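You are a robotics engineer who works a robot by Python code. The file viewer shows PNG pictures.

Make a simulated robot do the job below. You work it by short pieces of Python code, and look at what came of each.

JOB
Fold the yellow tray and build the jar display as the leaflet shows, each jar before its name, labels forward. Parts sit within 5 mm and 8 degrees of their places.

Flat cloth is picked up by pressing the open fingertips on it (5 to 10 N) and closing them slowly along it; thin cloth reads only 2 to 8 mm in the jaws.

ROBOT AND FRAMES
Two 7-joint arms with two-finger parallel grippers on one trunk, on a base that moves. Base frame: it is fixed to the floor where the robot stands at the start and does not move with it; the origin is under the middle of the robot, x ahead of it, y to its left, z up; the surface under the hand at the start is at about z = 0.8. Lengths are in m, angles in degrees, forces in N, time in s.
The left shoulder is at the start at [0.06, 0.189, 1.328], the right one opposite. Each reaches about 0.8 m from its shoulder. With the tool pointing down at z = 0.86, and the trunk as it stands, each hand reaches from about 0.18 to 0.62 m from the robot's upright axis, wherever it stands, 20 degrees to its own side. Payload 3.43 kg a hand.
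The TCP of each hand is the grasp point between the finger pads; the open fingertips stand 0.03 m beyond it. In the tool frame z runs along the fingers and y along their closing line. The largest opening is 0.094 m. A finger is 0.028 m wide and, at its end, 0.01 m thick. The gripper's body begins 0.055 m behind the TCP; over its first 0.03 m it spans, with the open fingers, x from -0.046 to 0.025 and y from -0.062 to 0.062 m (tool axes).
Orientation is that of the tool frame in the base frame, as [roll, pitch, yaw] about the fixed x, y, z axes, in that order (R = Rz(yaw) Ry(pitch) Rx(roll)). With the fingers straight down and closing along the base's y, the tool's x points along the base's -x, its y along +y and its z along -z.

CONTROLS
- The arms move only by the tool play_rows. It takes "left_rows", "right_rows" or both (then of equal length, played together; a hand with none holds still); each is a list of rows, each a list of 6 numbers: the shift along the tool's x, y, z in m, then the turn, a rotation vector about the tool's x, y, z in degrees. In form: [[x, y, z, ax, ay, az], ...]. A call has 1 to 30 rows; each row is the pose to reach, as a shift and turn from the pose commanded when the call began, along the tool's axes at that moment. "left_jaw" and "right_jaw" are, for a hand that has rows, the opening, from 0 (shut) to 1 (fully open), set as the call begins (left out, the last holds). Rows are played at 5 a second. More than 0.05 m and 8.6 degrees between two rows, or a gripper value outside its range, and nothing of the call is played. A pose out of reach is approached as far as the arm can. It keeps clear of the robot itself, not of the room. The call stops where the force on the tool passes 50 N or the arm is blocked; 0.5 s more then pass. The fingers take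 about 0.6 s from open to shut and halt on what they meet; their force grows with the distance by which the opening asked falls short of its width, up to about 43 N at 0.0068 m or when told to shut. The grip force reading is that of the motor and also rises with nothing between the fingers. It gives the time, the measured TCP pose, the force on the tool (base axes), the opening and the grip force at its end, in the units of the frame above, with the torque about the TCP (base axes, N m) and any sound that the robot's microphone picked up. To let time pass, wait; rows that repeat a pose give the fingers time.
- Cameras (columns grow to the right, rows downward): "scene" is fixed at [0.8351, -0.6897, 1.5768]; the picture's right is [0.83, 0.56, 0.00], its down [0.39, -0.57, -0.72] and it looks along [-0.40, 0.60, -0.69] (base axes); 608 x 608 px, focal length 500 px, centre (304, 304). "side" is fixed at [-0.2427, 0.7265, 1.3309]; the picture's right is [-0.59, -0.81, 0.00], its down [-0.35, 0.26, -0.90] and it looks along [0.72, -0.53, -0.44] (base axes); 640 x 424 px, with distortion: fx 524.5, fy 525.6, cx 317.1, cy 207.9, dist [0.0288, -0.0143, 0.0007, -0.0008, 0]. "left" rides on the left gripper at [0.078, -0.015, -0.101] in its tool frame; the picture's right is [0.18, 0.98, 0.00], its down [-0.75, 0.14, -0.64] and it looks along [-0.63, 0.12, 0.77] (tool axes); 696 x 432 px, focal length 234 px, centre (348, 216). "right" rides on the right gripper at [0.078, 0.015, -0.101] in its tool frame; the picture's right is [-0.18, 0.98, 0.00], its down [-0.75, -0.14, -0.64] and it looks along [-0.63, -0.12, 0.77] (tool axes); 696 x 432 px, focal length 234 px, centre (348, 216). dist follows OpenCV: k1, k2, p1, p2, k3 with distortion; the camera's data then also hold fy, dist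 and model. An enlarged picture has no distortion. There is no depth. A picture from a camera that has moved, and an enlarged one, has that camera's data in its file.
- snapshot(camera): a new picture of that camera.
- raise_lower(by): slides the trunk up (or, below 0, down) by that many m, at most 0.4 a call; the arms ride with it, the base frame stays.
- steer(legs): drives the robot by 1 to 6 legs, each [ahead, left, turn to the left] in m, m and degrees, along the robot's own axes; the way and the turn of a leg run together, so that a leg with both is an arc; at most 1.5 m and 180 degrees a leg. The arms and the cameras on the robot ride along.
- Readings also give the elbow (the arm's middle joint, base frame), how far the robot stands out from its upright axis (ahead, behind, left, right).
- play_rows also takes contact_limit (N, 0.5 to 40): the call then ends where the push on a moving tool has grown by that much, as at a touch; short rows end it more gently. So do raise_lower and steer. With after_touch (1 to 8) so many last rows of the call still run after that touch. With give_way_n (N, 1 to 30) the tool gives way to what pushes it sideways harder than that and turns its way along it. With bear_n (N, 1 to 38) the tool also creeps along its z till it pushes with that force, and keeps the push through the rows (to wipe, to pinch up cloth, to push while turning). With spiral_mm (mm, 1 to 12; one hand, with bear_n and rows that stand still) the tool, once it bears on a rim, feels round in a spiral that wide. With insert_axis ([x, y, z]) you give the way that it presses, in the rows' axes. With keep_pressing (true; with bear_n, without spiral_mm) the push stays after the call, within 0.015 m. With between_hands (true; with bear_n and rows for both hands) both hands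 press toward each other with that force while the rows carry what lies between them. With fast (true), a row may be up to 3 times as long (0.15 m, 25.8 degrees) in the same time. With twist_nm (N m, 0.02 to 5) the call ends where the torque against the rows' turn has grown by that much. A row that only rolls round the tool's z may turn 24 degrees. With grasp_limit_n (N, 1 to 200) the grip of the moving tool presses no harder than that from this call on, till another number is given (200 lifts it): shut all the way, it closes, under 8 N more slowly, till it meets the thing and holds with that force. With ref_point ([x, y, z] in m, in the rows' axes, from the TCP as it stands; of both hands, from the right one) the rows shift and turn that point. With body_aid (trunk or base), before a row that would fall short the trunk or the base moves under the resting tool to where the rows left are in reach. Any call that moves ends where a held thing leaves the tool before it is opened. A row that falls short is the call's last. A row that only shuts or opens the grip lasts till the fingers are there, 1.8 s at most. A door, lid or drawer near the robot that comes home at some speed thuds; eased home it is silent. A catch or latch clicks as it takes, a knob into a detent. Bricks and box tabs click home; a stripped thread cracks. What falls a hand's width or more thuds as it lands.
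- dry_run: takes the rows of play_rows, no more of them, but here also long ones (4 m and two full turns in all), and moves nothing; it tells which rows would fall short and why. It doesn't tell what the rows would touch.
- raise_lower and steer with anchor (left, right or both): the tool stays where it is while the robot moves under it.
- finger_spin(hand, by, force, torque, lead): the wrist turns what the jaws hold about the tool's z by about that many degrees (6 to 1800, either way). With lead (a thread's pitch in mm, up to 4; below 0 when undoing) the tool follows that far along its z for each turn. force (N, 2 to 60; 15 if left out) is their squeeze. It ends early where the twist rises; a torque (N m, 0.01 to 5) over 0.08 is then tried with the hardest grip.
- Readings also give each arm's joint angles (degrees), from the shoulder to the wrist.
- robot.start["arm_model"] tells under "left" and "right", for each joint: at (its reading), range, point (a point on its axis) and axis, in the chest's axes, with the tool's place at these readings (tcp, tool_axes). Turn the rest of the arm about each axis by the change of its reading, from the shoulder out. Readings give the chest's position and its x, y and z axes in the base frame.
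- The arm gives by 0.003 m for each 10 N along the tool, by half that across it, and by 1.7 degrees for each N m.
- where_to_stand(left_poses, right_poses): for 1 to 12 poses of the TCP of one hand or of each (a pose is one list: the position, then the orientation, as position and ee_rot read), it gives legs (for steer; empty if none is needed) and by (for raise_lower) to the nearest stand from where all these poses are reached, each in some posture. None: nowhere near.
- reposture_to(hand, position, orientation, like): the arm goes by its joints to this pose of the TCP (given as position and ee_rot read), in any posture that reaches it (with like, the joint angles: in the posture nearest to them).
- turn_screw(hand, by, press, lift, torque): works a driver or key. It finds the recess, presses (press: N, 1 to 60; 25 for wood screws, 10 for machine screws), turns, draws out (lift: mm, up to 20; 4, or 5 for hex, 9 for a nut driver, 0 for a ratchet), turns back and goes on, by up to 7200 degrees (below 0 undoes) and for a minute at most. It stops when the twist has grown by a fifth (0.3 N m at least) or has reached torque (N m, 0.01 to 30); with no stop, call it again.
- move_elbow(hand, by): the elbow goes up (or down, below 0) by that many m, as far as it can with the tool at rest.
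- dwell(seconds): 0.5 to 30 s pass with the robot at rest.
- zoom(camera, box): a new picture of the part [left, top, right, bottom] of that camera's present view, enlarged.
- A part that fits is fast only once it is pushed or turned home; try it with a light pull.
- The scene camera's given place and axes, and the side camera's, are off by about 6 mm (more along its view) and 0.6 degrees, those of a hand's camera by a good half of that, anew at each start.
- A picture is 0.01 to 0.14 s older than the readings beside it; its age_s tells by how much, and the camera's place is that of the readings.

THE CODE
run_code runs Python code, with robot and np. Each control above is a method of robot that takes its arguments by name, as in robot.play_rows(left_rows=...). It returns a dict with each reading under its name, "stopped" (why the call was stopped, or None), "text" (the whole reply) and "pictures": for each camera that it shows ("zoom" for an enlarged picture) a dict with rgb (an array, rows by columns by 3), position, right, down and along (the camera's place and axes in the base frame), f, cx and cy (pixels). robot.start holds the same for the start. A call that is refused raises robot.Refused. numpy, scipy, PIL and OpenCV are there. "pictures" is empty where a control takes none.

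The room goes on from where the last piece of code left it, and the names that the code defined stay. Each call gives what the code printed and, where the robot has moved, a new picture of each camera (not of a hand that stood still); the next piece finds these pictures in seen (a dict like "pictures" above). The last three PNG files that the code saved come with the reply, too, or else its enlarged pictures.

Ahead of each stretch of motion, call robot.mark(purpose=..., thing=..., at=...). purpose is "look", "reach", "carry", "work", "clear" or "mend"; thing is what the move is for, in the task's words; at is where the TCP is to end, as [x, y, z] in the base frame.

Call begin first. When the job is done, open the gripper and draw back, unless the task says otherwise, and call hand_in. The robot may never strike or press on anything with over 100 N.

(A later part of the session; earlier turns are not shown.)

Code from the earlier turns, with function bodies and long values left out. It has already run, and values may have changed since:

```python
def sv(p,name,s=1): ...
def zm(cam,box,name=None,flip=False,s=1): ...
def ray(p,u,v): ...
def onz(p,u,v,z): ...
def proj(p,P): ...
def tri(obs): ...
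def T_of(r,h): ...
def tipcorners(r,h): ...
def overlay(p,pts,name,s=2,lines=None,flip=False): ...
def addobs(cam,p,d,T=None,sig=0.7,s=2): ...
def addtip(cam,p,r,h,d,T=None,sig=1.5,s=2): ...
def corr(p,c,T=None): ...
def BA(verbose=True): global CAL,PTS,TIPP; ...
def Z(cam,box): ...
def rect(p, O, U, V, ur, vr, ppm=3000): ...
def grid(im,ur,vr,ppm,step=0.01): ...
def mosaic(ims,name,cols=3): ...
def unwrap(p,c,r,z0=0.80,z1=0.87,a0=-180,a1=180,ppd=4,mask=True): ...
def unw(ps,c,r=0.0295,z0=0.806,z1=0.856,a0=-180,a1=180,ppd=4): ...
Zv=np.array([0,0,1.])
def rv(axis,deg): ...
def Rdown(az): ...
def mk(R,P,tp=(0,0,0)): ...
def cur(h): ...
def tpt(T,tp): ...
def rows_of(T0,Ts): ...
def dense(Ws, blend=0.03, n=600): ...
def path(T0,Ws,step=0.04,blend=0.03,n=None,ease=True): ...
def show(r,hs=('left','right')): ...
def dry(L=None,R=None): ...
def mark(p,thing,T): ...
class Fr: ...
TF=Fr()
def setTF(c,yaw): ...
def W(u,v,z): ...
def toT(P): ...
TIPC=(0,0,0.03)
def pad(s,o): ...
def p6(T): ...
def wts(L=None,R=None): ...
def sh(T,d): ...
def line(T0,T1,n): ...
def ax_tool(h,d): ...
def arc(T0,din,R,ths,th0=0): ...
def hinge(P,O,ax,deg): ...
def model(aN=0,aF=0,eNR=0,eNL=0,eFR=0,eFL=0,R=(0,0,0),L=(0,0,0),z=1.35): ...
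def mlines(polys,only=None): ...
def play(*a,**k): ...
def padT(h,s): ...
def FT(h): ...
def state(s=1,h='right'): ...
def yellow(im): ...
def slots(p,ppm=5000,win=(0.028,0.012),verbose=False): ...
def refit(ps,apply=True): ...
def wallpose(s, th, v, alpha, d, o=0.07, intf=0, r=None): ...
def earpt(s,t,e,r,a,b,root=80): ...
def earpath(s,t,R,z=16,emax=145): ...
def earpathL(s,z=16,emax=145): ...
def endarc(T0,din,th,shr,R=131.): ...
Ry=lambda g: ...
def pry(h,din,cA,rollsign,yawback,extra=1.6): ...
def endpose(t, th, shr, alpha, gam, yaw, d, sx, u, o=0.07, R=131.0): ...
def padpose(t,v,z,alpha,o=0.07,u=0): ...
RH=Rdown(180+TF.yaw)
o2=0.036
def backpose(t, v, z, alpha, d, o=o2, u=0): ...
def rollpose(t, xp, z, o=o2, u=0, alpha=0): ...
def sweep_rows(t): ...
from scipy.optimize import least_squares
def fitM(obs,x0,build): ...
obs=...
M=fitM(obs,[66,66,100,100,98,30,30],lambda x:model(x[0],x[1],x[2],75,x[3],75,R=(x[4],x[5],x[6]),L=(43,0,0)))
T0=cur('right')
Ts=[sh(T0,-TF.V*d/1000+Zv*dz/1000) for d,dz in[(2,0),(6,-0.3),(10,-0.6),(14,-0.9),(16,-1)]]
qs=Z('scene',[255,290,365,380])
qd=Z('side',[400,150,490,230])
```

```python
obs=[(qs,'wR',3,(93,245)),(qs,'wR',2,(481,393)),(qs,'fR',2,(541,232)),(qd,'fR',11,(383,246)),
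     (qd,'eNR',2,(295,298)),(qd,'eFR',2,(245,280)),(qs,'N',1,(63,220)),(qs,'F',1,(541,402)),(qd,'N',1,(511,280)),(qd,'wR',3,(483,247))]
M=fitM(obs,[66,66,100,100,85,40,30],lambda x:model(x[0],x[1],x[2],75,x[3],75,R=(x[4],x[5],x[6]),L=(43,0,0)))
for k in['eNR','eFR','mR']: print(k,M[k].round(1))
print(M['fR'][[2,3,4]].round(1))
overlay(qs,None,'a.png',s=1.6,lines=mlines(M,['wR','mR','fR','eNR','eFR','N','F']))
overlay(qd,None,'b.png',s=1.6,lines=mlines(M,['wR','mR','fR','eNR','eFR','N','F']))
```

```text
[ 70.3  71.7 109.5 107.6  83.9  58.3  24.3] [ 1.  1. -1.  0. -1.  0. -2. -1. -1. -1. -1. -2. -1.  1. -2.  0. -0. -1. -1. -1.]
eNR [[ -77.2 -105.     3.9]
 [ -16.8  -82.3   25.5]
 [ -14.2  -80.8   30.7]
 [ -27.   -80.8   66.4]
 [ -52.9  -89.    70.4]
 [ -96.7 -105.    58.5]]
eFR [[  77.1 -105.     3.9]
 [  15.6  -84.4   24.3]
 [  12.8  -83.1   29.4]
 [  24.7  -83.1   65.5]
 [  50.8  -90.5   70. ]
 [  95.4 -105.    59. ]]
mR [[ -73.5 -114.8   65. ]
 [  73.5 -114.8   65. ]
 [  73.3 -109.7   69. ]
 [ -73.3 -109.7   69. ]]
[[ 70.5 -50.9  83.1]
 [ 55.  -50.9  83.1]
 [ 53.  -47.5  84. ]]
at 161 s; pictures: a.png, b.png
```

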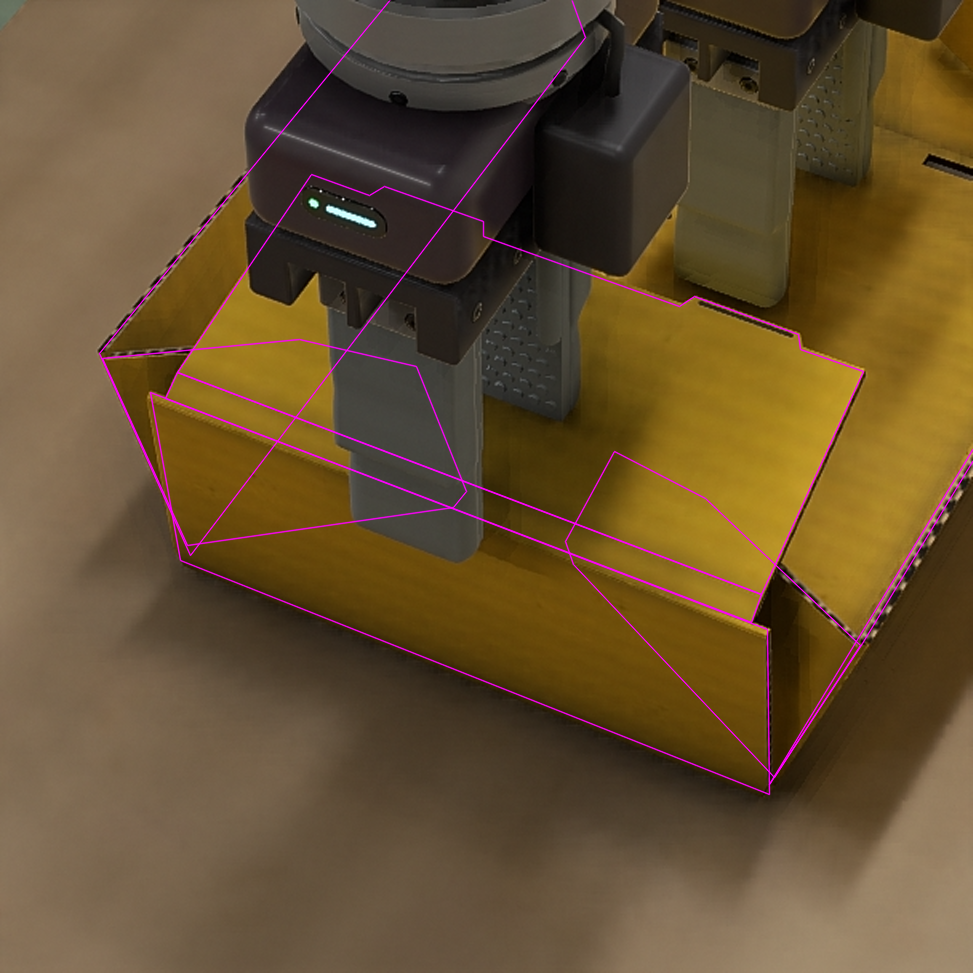

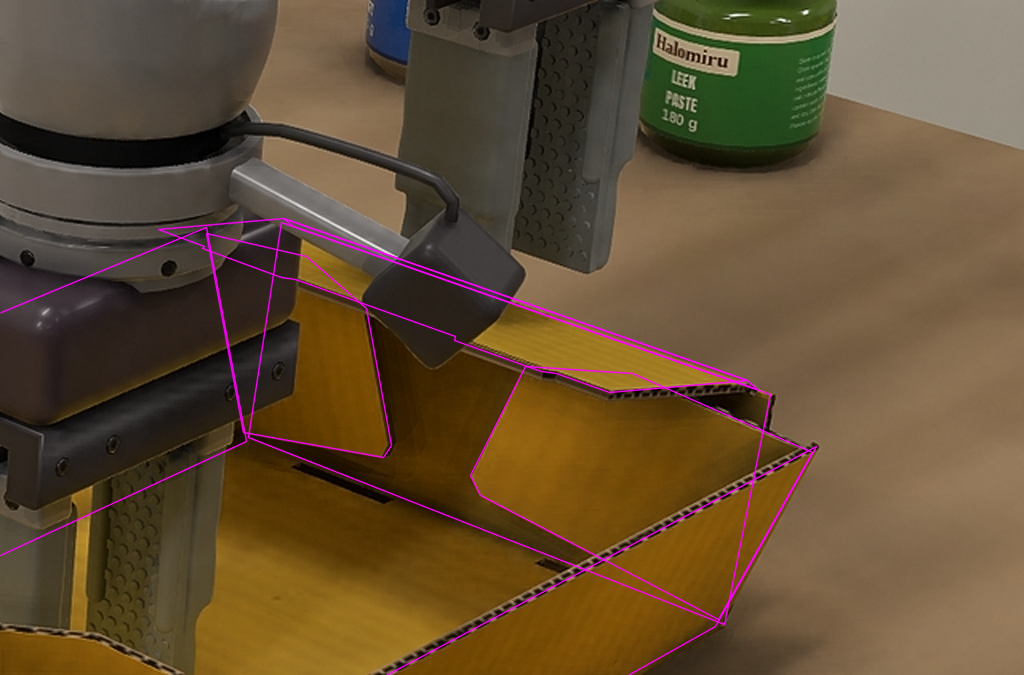

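```python
def tipT(u,v,z,R=None): return mk(RH if R is None else R,W(u,v,z),TIPC)
off=np.array([0,0,0.011])+(-1.7*TF.U+1.3*TF.V)/1000
L=path(cur('left'),[sh(tipT(0,60,80),off),sh(tipT(-120,58,84),off),sh(tipT(-120,58,62),off)],step=0.03,blend=0.035)
for T in L: print(toT(tpt(T,TIPC)-off))
T0=cur('right'); R_=[sh(T0,TF.V*d/1000) for d in(2,5,7.5,8.5)]
dry(L=L,R=R_)
```

```text
[ 1.6 60.8  2.5]
[ 1.2 60.5 25. ]
[ 0.1 60.3 52.6]
[-9.2 59.9 72.2]
[-29.7  59.5  80.8]
[-57.6  59.   81.9]
[-85.7  58.6  82.9]
[-113.3   58.1   83.2]
[-120.    58.    70.4]
[-120.   58.   62.]
every row is in reach
at 161 s; pictures: scene, side
```

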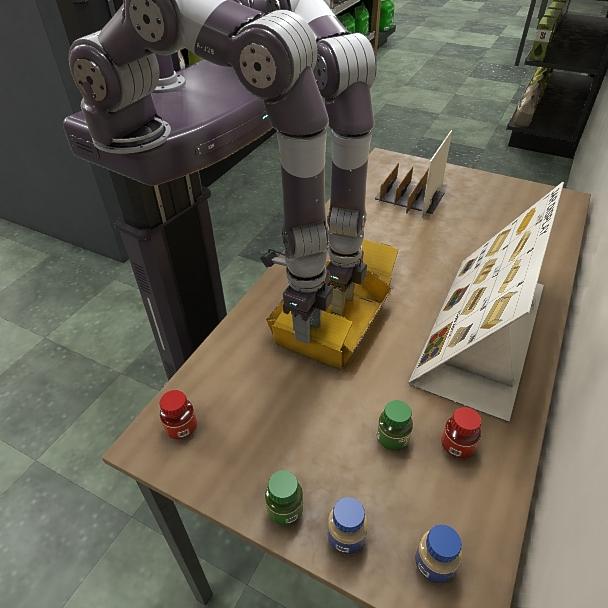

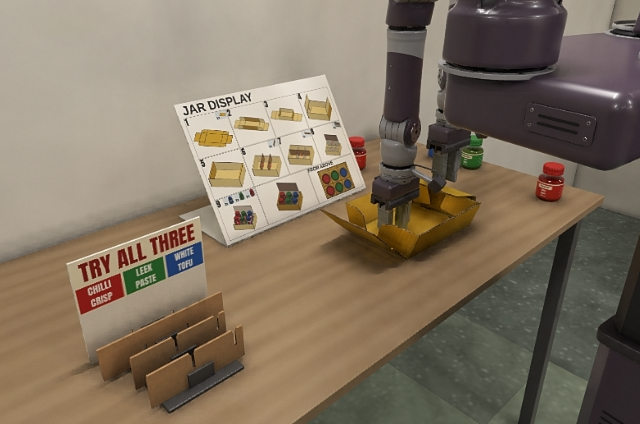

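```python
L[-1]=sh(tipT(-120,58,52),off); L[-2]=sh(tipT(-121,58,66),off)
mark('reach','near long wall of the yellow tray',tipT(-120,58,52))
r=play(L=L,R=R_)
print(FT('right'),FT('left'),toT(tpt(cur('right'),(0,o2/2,0.03))),toT(tpt(cur('left'),TIPC)))
qs=Z('scene',[255,290,365,380]); qd=Z('side',[400,150,490,230])
```

```text
t 163.7 stopped: None
 left pos [0.3216, 0.0127, 0.8826] rot [179.9, -0.1, -174.2] F [0.2, 0.4, 0.0] M [0.02, 0.01, 0.01] open 0.0402 grip 0.1
 right pos [0.4613, -0.1332, 0.9018] rot [179.3, 0.0, -173.7] F [-0.6, 1.8, 10.9] M [0.4, 0.04, 0.04] open 0.0365 grip 1.1 
  left joints allow a turn about the tool's z of: [360.0, -280.0] | right joints allow a turn about the tool's z of: [330.0, -340.0]
[-0.4  1.9 10.9] [0.2 0.4 0. ] [  1.6 -83.5  72. ] [-121.8   58.2   52.6]
at 164 s; pictures: scene, right, left, side, 331_zoom.png, 332_zoom.png
```

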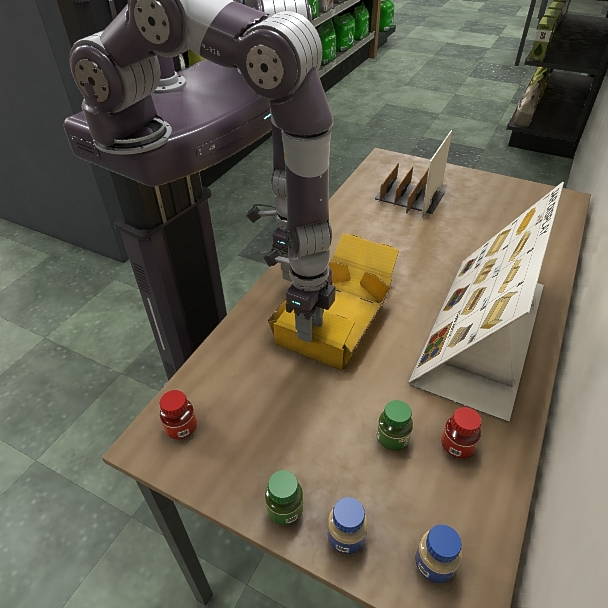

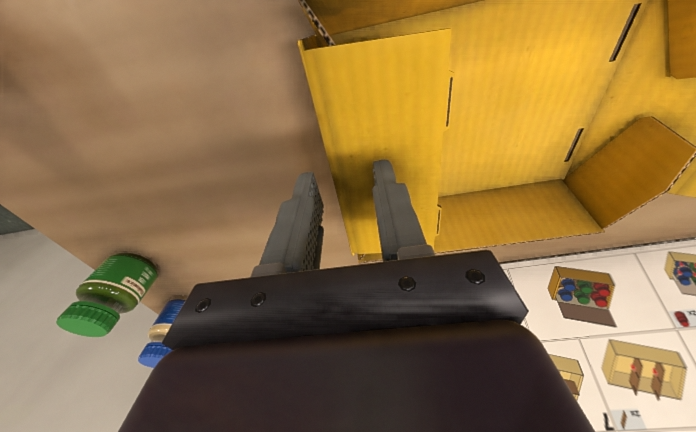

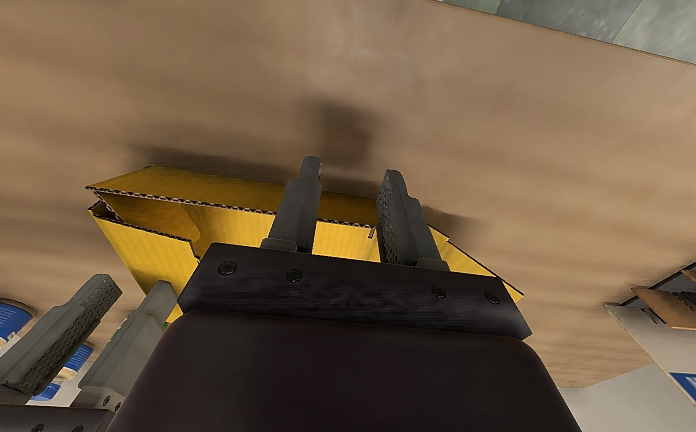

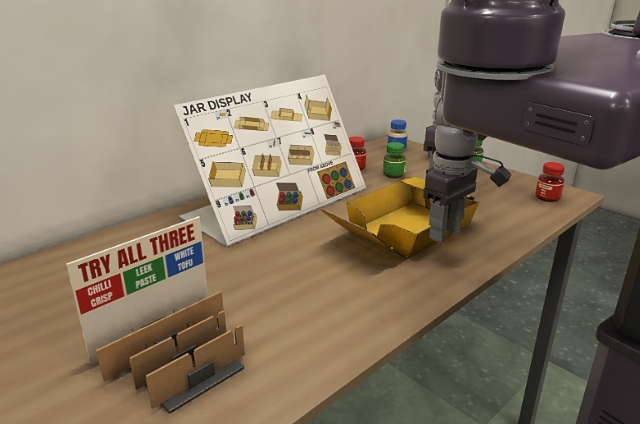

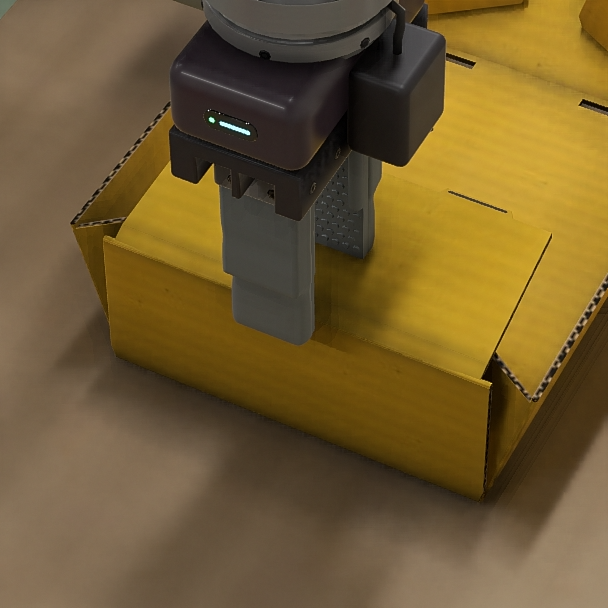

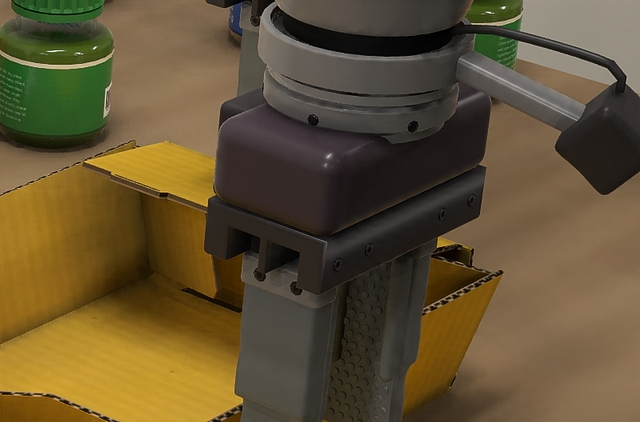

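```python
L=[tipT(u,58,z) for u,z in[(-116,48),(-108,46),(-100,46),(-95,46),(-93.5,46)]]
mark('work','near long wall of the yellow tray',L[-1])
r=play(L=L)
print(FT('left'),toT(tpt(cur('left'),TIPC)),FT('right'),toT(tpt(cur('right'),(0,o2/2,0.03))))
qs=Z('scene',[255,290,365,380]); ql=Z('left',[70,140,250,280]); qr=Z('right',[270,0,450,110])
```

```text
t 164.9 stopped: None
 left pos [0.3491, 0.0177, 0.8776] rot [179.9, -0.3, -173.8] F [-1.0, 0.0, 0.3] M [-0.04, 0.04, -0.05] open 0.0403 grip 0.1 
  left joints allow a turn about the tool's z of: [360.0, -290.0]
[-1.   0.1  0.3] [-94.   60.2  47.6] [-0.3  3.1 11.1] [  1.7 -83.5  71.7]
at 165 s; pictures: scene, left, side, 335_zoom.png, 336_zoom.png, 337_zoom.png
```

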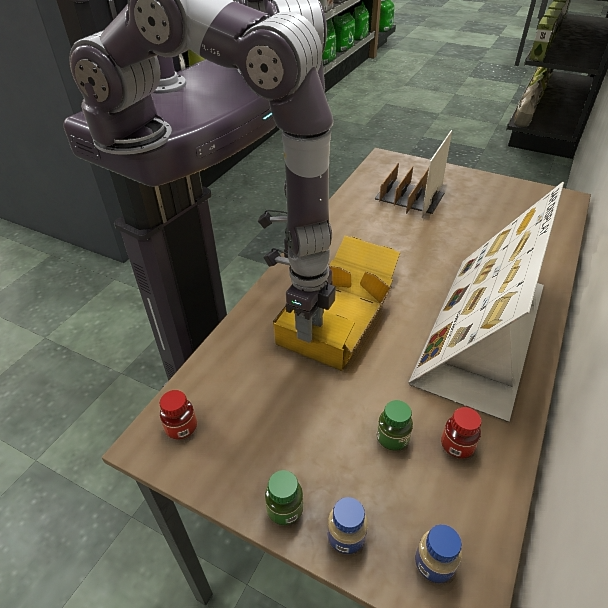

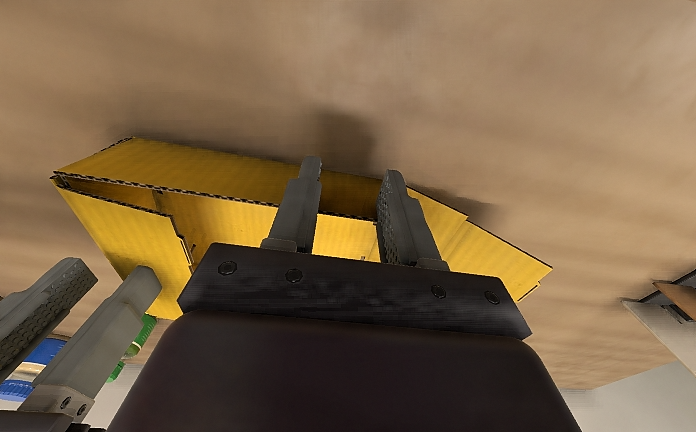

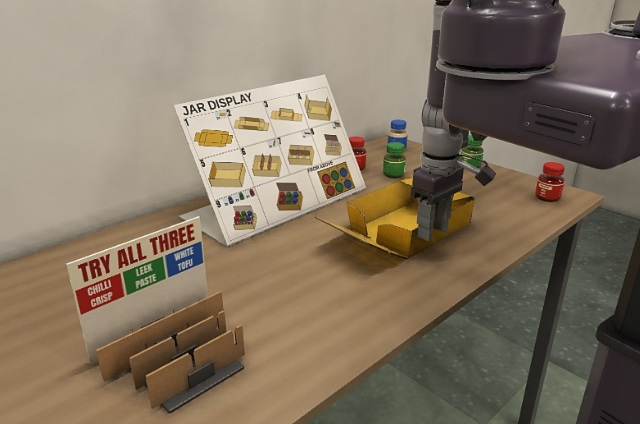

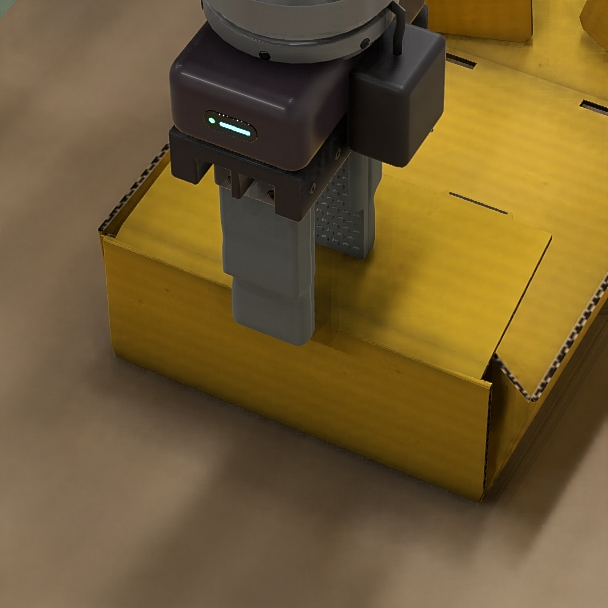

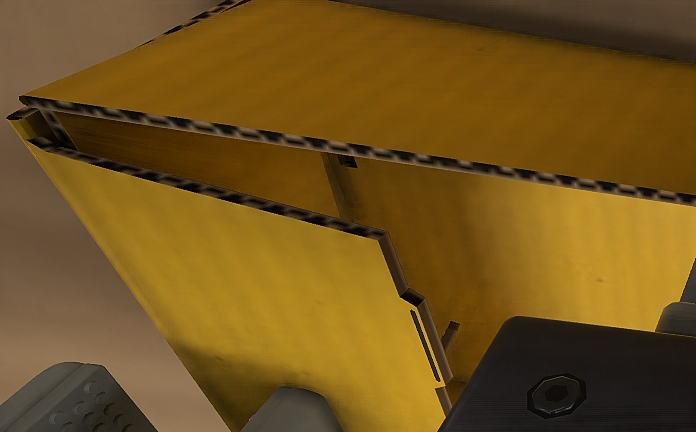

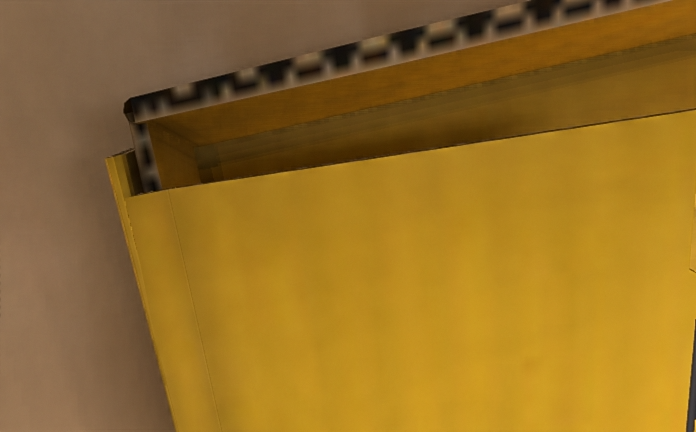

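```python
L=path(cur('left'),[tipT(-100,58,82),tipT(-40,58,90),tipT(121,58,88),tipT(121,58,46),tipT(108,58,46)],step=0.03,blend=0.025)
L+=[tipT(u,58,46) for u in(101,97,95.5)]
for T in L: print(toT(tpt(T,TIPC)))
mark('work','far long wall of the yellow tray',L[-1])
r=play(L=L)
print(FT('left'),toT(tpt(cur('left'),TIPC)),FT('right'),toT(tpt(cur('right'),(0,o2/2,0.03))))
qs=Z('scene',[255,290,365,380]); qd=Z('side',[400,150,490,230]); qr=Z('right',[270,0,450,110])
```

```text
[-95.9  59.5  58.5]
[-95.5  58.3  77.3]
[-74.   58.   85.5]
[-46.5  58.   88.6]
[-18.7  58.   89.7]
[ 9.1 58.  89.4]
[37. 58. 89.]
[64.7 58.  88.7]
[92.6 58.  88.4]
[115.4  58.   83.1]
[121.   58.   60.7]
[116.3  58.   46.1]
[108.  58.  46.]
[101.  58.  46.]
[97. 58. 46.]
[95.5 58.  46. ]
t 169.7 stopped: None
 left pos [0.537, 0.0371, 0.8763] rot [-179.8, 0.4, -173.5] F [2.6, 1.2, 0.8] M [-0.04, 0.0, 0.01] open 0.0399 grip 0.1 
  left joints allow a turn about the tool's z of: [200.0, -140.0]
[2.7 0.9 0.8] [95.3 59.4 46.3] [ 0.1 -0.6  3.3] [  2.6 -86.   68.4]
at 170 s; pictures: scene, right, left, side, 340_zoom.png, 341_zoom.png, 342_zoom.png
```

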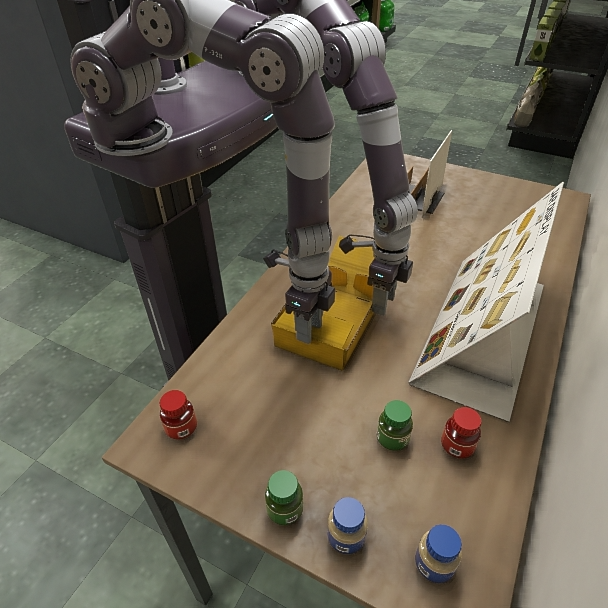

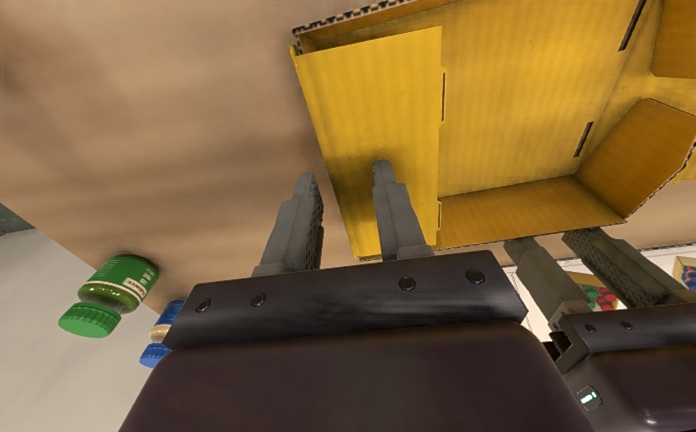

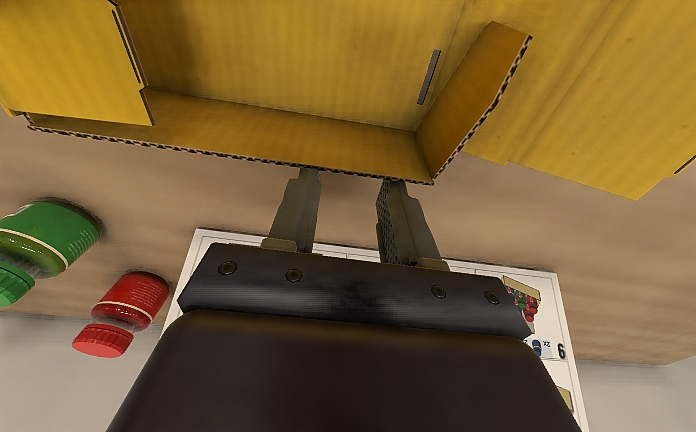

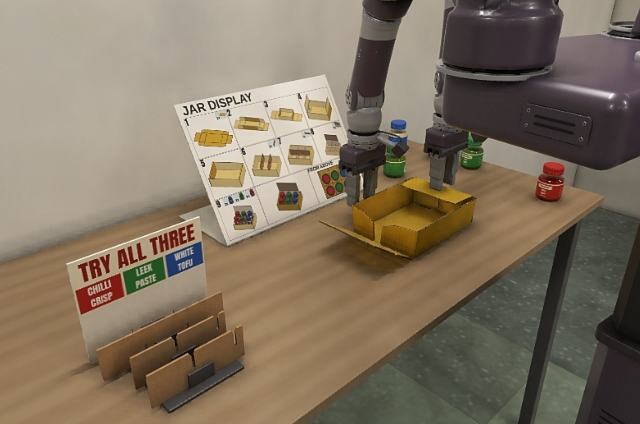

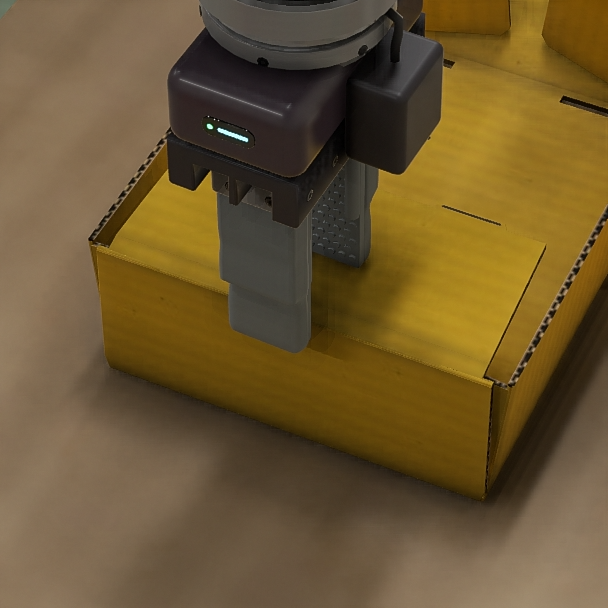

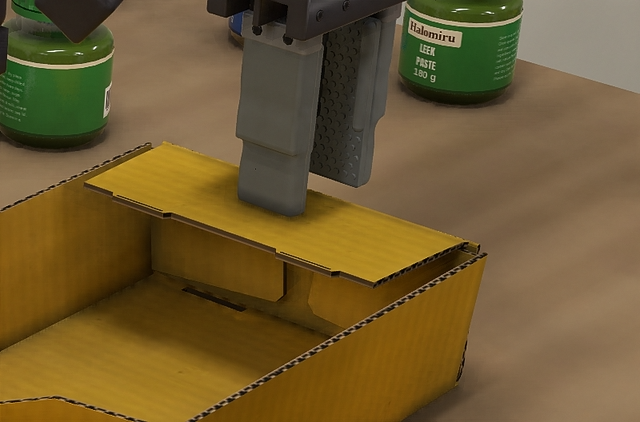

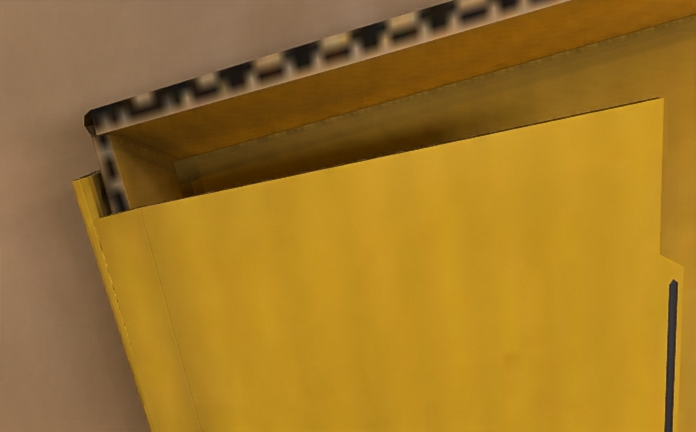

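```python
qs2=Z('scene',[300,250,400,330]); qd2=Z('side',[370,170,480,250]); qr2=Z('right',[540,0,696,180]); ql2=Z('left',[340,20,540,200])
M=model(85,85,90,75,90,75,R=(88,60,30),L=(33,0,0))
for q,n in((qs2,'a'),(qr2,'b'),(qd2,'c')):
    overlay(q,[W(s*40.3,t*101.6,2.7) for s in(-1,1) for t in(-1,1)],n+'.png',s=1.5,lines=mlines(M,['base']))
```

```text
at 170 s; pictures: a.png, b.png, c.png
```

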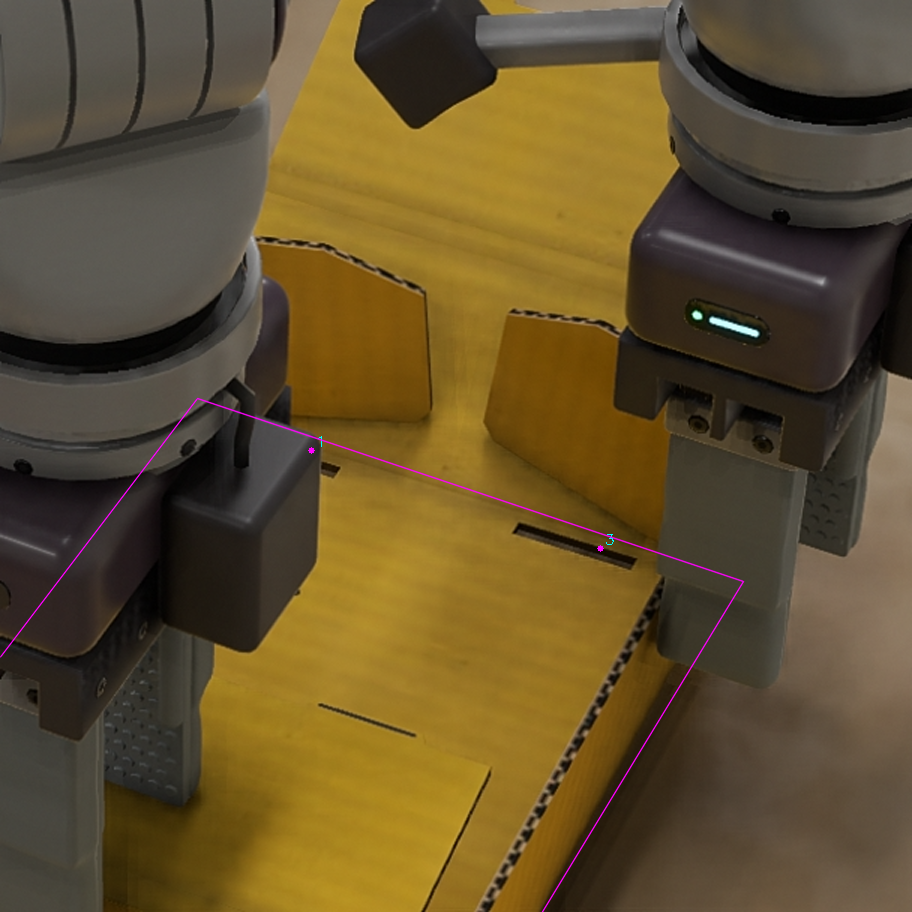

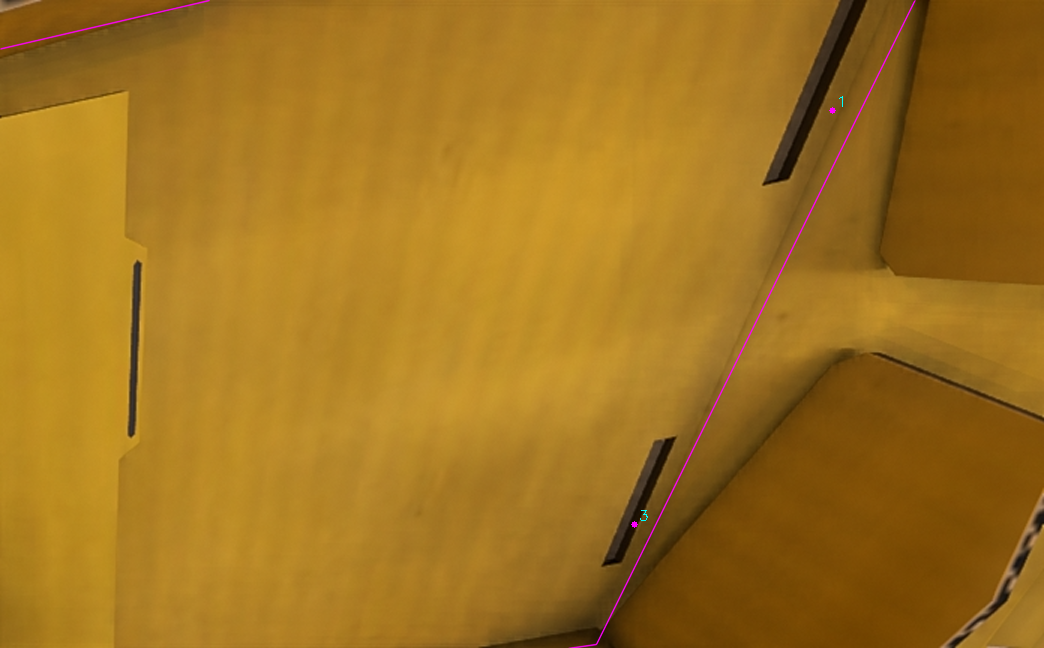

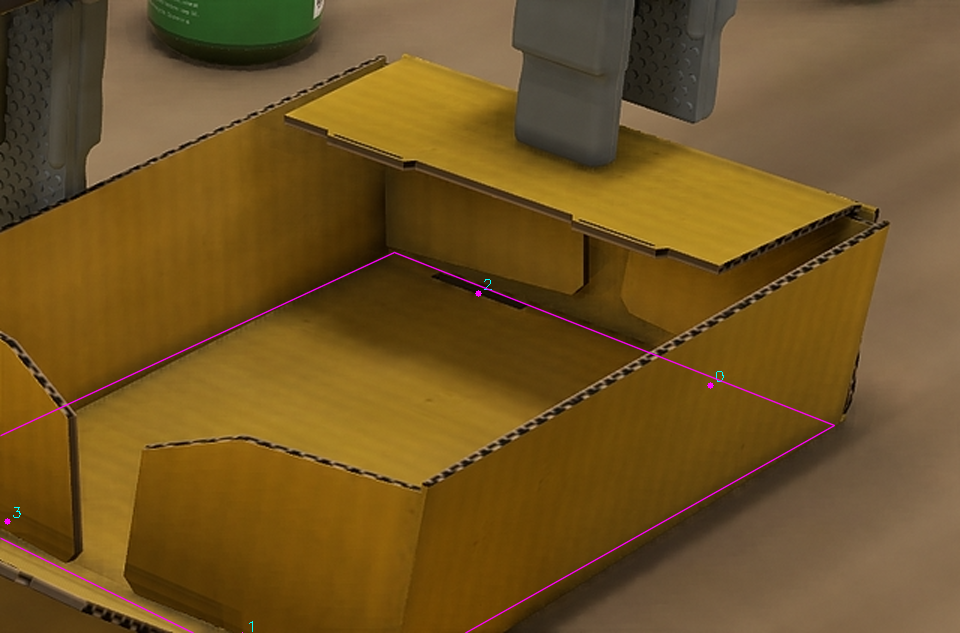

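```python
def fitT(obs,x0,build,apply=True):
    # first three parameters: du, dv, dyaw of the tray
    c0,y0=TF.c.copy(),TF.yaw; U0,V0=TF.U.copy(),TF.V.copy()
    def setp(x): setTF(c0+(x[0]*U0+x[1]*V0)/1000,y0+x[2])
    def res(x):
        setp(x); M=build(x[3:]); r=[]
        for p,k,i,uv in obs:
            P=M[k][i] if isinstance(k,str) else k
            r+=list(proj(p,np.array([W(*P)]))[0]-np.array(uv))
        return np.array(r)
    s=least_squares(res,[0,0,0]+list(x0)); print(s.x.round(1),res(s.x).round(0))
    if apply: setp(s.x)
    else: setTF(c0,y0)
    return build(s.x[3:])
k=1.5
obs=[(qs2,(40.3,101.6,2.7),0,(575/k,546/k)),(qd2,(40.3,-101.6,2.7),0,(478/k,292/k)),(qr2,(40.3,101.6,2.7),0,(641/k,497/k)),
     (qs,'wR',3,(96,246)),(qs,'wR',2,(493,381)),(qs,'fR',2,(546,244)),(qd,'fR',11,(374,284)),(qd,'fR',2,(84,183)),
     (qs,'N',1,(90,240)),(qs,'F',1,(510,386)),(qd,'N',1,(485,254)),(qd,'F',1,(151,145)),(qd,'wR',3,(479,247)),(qs,'wR',1,(486,499))]
M=fitT(obs,[84,84,88,60,30],lambda x:model(x[0],x[1],90,75,90,75,R=(x[2],x[3],x[4]),L=(33,0,0)))
print(TF.c,TF.yaw,M['mR'].round(1),M['fR'][2].round(1))
RH=Rdown(180+TF.yaw)
print(toT(tpt(cur('right'),(0,o2/2,0.03))),toT(tpt(cur('left'),TIPC)))
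overlay(qs,None,'a.png',s=1.6,lines=mlines(M,['wR','mR','fR','eNR','eFR','N','F']))
overlay(qd,None,'b.png',s=1.6,lines=mlines(M,['wR','mR','fR','eNR','eFR','N','F']))
```

```text
[-2.8 -3.2  2.3 84.2 83.8 89.8 87.9 -0. ] [-2. -1.  0. -1. -1.  1.  3. -0. -1.  0. -1.  0. -0. -0.  1. -0.  0.  0. -1. -1.  0.  1. -1. -1. -1. -2. -1. -1.]
[ 0.4464 -0.0356  0.8   ] 8.410573892882104 [[ -73.5 -108.2   65.3]
 [  73.5 -108.2   65.3]
 [  73.3 -101.7   65.6]
 [ -73.3 -101.7   65.6]] [ 70.5 -41.2  68. ]
[  2.  -83.   68.4] [100.5  58.5  46.3]
at 170 s; pictures: a.png, b.png
```

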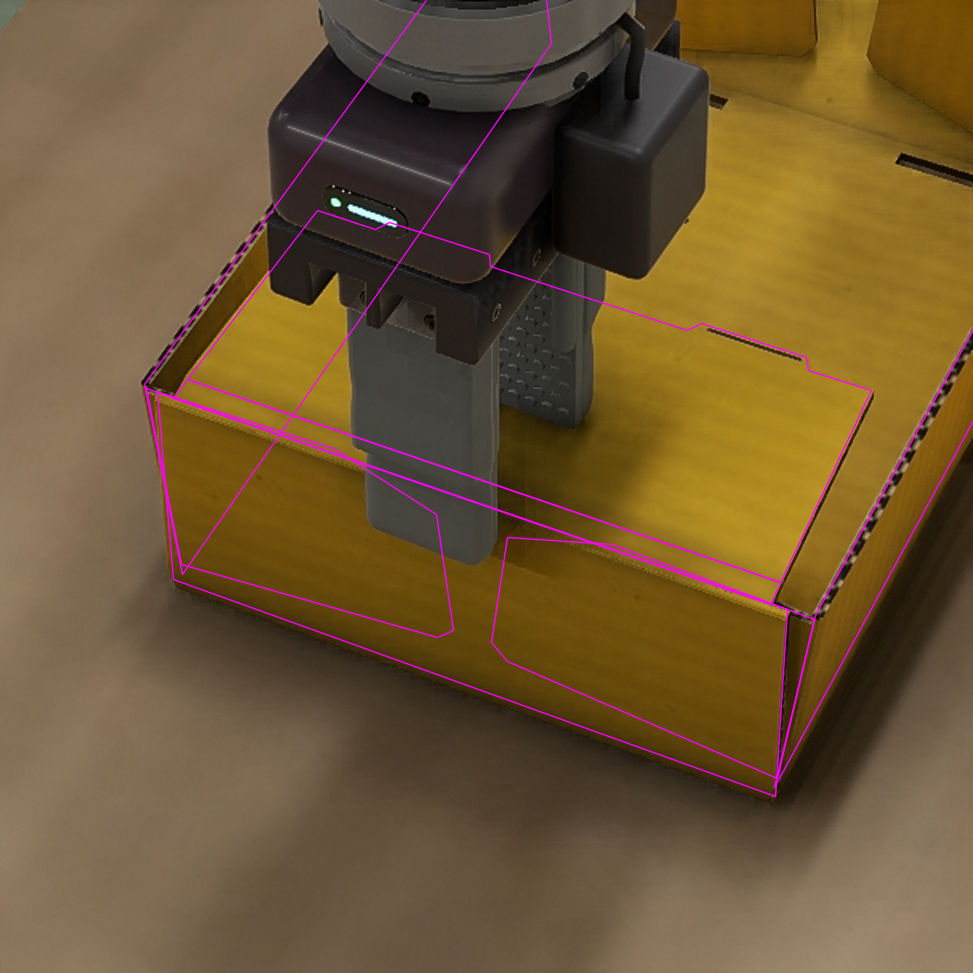

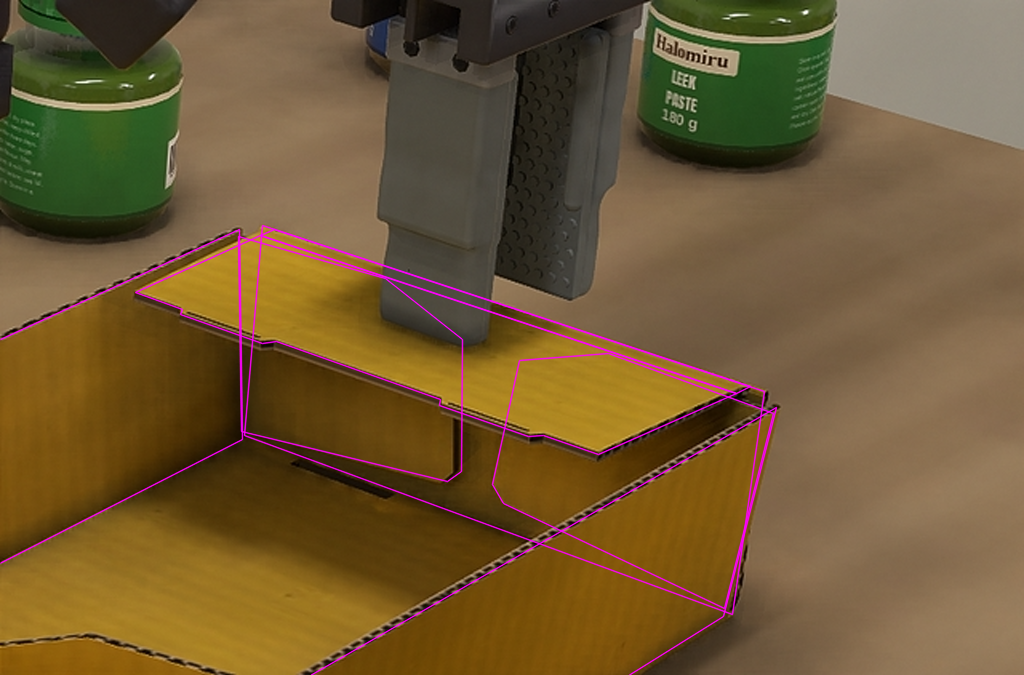

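```python
Ts=[rollpose(-1,xp,z) for xp,z in[(28,67),(30,62),(31.5,54),(32,44),(32,34),(32,27),(32,24)]]
mark('work','right inner flap of the yellow tray',Ts[-1])
r=play(R=Ts,contact_limit=14)
print(FT('right'),FT('left'),toT(tpt(cur('right'),(0,o2/2,0.03))))
qs=Z('scene',[255,290,365,380]); qd=Z('side',[400,150,490,230])
```

```text
t 172.1 stopped: stopped in row 6 (right hand): the force on the tool changed by as much as was asked; the commanded pose now lies on the row's line, as far along as the tool got
 right pos [0.4605, -0.1285, 0.8691] rot [-179.9, 0.1, -171.4] F [1.1, -0.5, 2.4] M [0.05, 0.07, 0.04] open 0.0367 grip 1.9 
  right joints allow a turn about the tool's z of: [330.0, -330.0] | stopped in row 6 (right hand): the force on the tool changed by as much as was asked; the commanded pose now lies on the row's line, as far along as the tool got
[ 1.  -0.7  2.4] [-1.2 -0.3 -1.1] [  0.4 -76.   39.1]
at 172 s; pictures: scene, right, side, 349_zoom.png, 350_zoom.png
```

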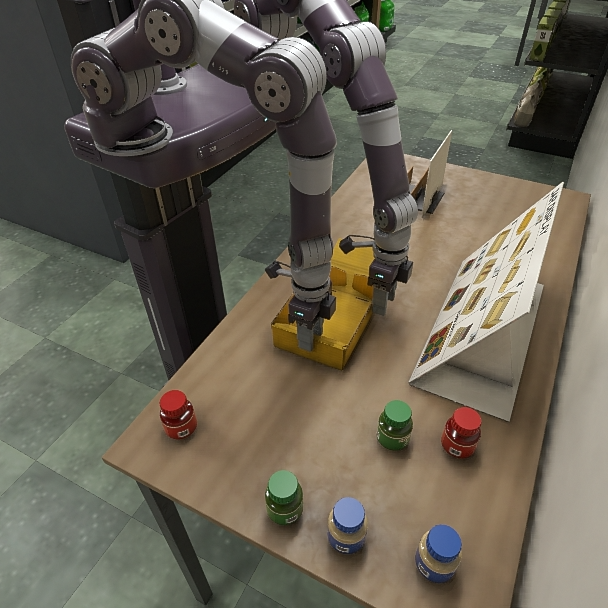

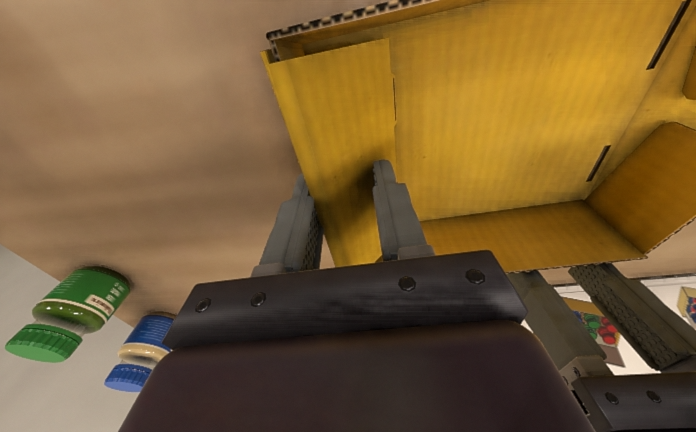

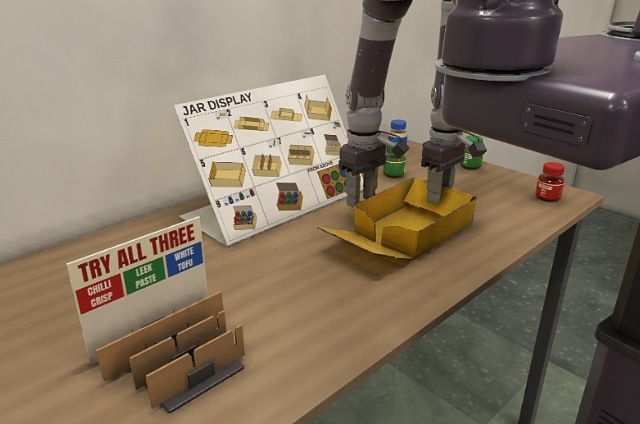

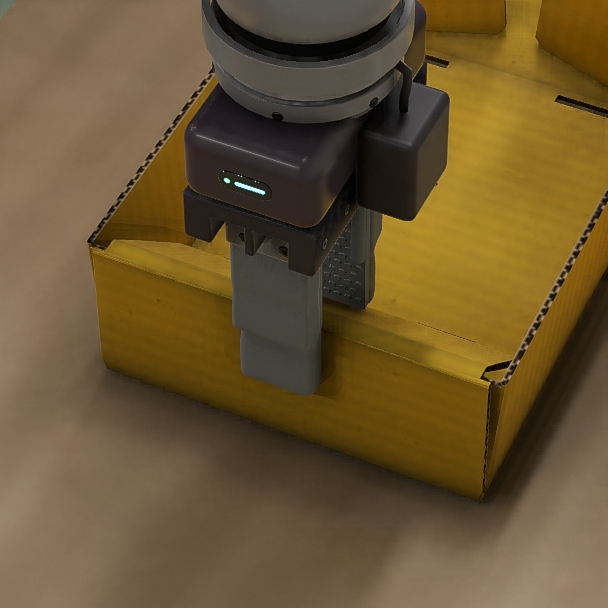

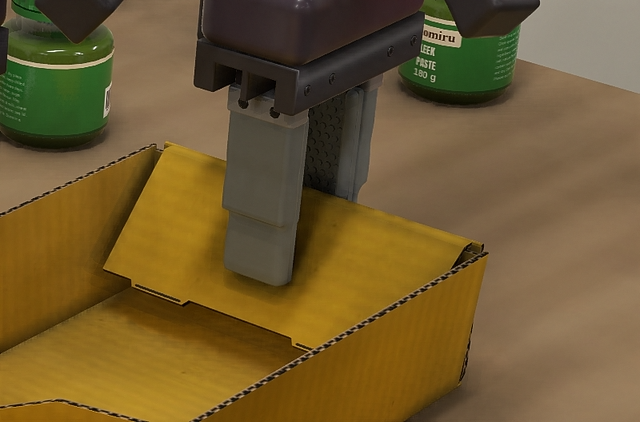

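```python
def astride(t,x,z,u=0): return mk(RH,W(u,t*(108-x),z),TIPC)
Ts=[astride(-1,x,z) for x,z in[(10.5,36),(8.5,31),(8,27),(8,25)]]
mark('work','right inner flap of the yellow tray',Ts[-1])
r=play(R=Ts,rj=0.022,contact_limit=22)
print(FT('right'),FT('left'),toT(tpt(cur('right'),TIPC)))
qs=Z('scene',[255,290,365,380]); qd=Z('side',[400,150,490,230])
```

```text
t 173.3 stopped: stopped in row 3 (right hand): the force on the tool changed by as much as was asked; the commanded pose now lies on the row's line, as far along as the tool got
 right pos [0.4624, -0.1325, 0.8695] rot [-180.0, 0.1, -171.7] F [1.0, 0.9, 3.3] M [0.07, -0.01, 0.01] open 0.0246 grip 1.6 
  right joints allow a turn about the tool's z of: [330.0, -330.0] | stopped in row 3 (right hand): the force on the tool changed by as much as was asked; the commanded pose now lies on the row's line, as far along as the tool got
[1.1 0.7 3.3] [ 0.3 -0.1  0.4] [  1.8 -98.2  39.5]
at 173 s; pictures: scene, right, side, 353_zoom.png, 354_zoom.png
```

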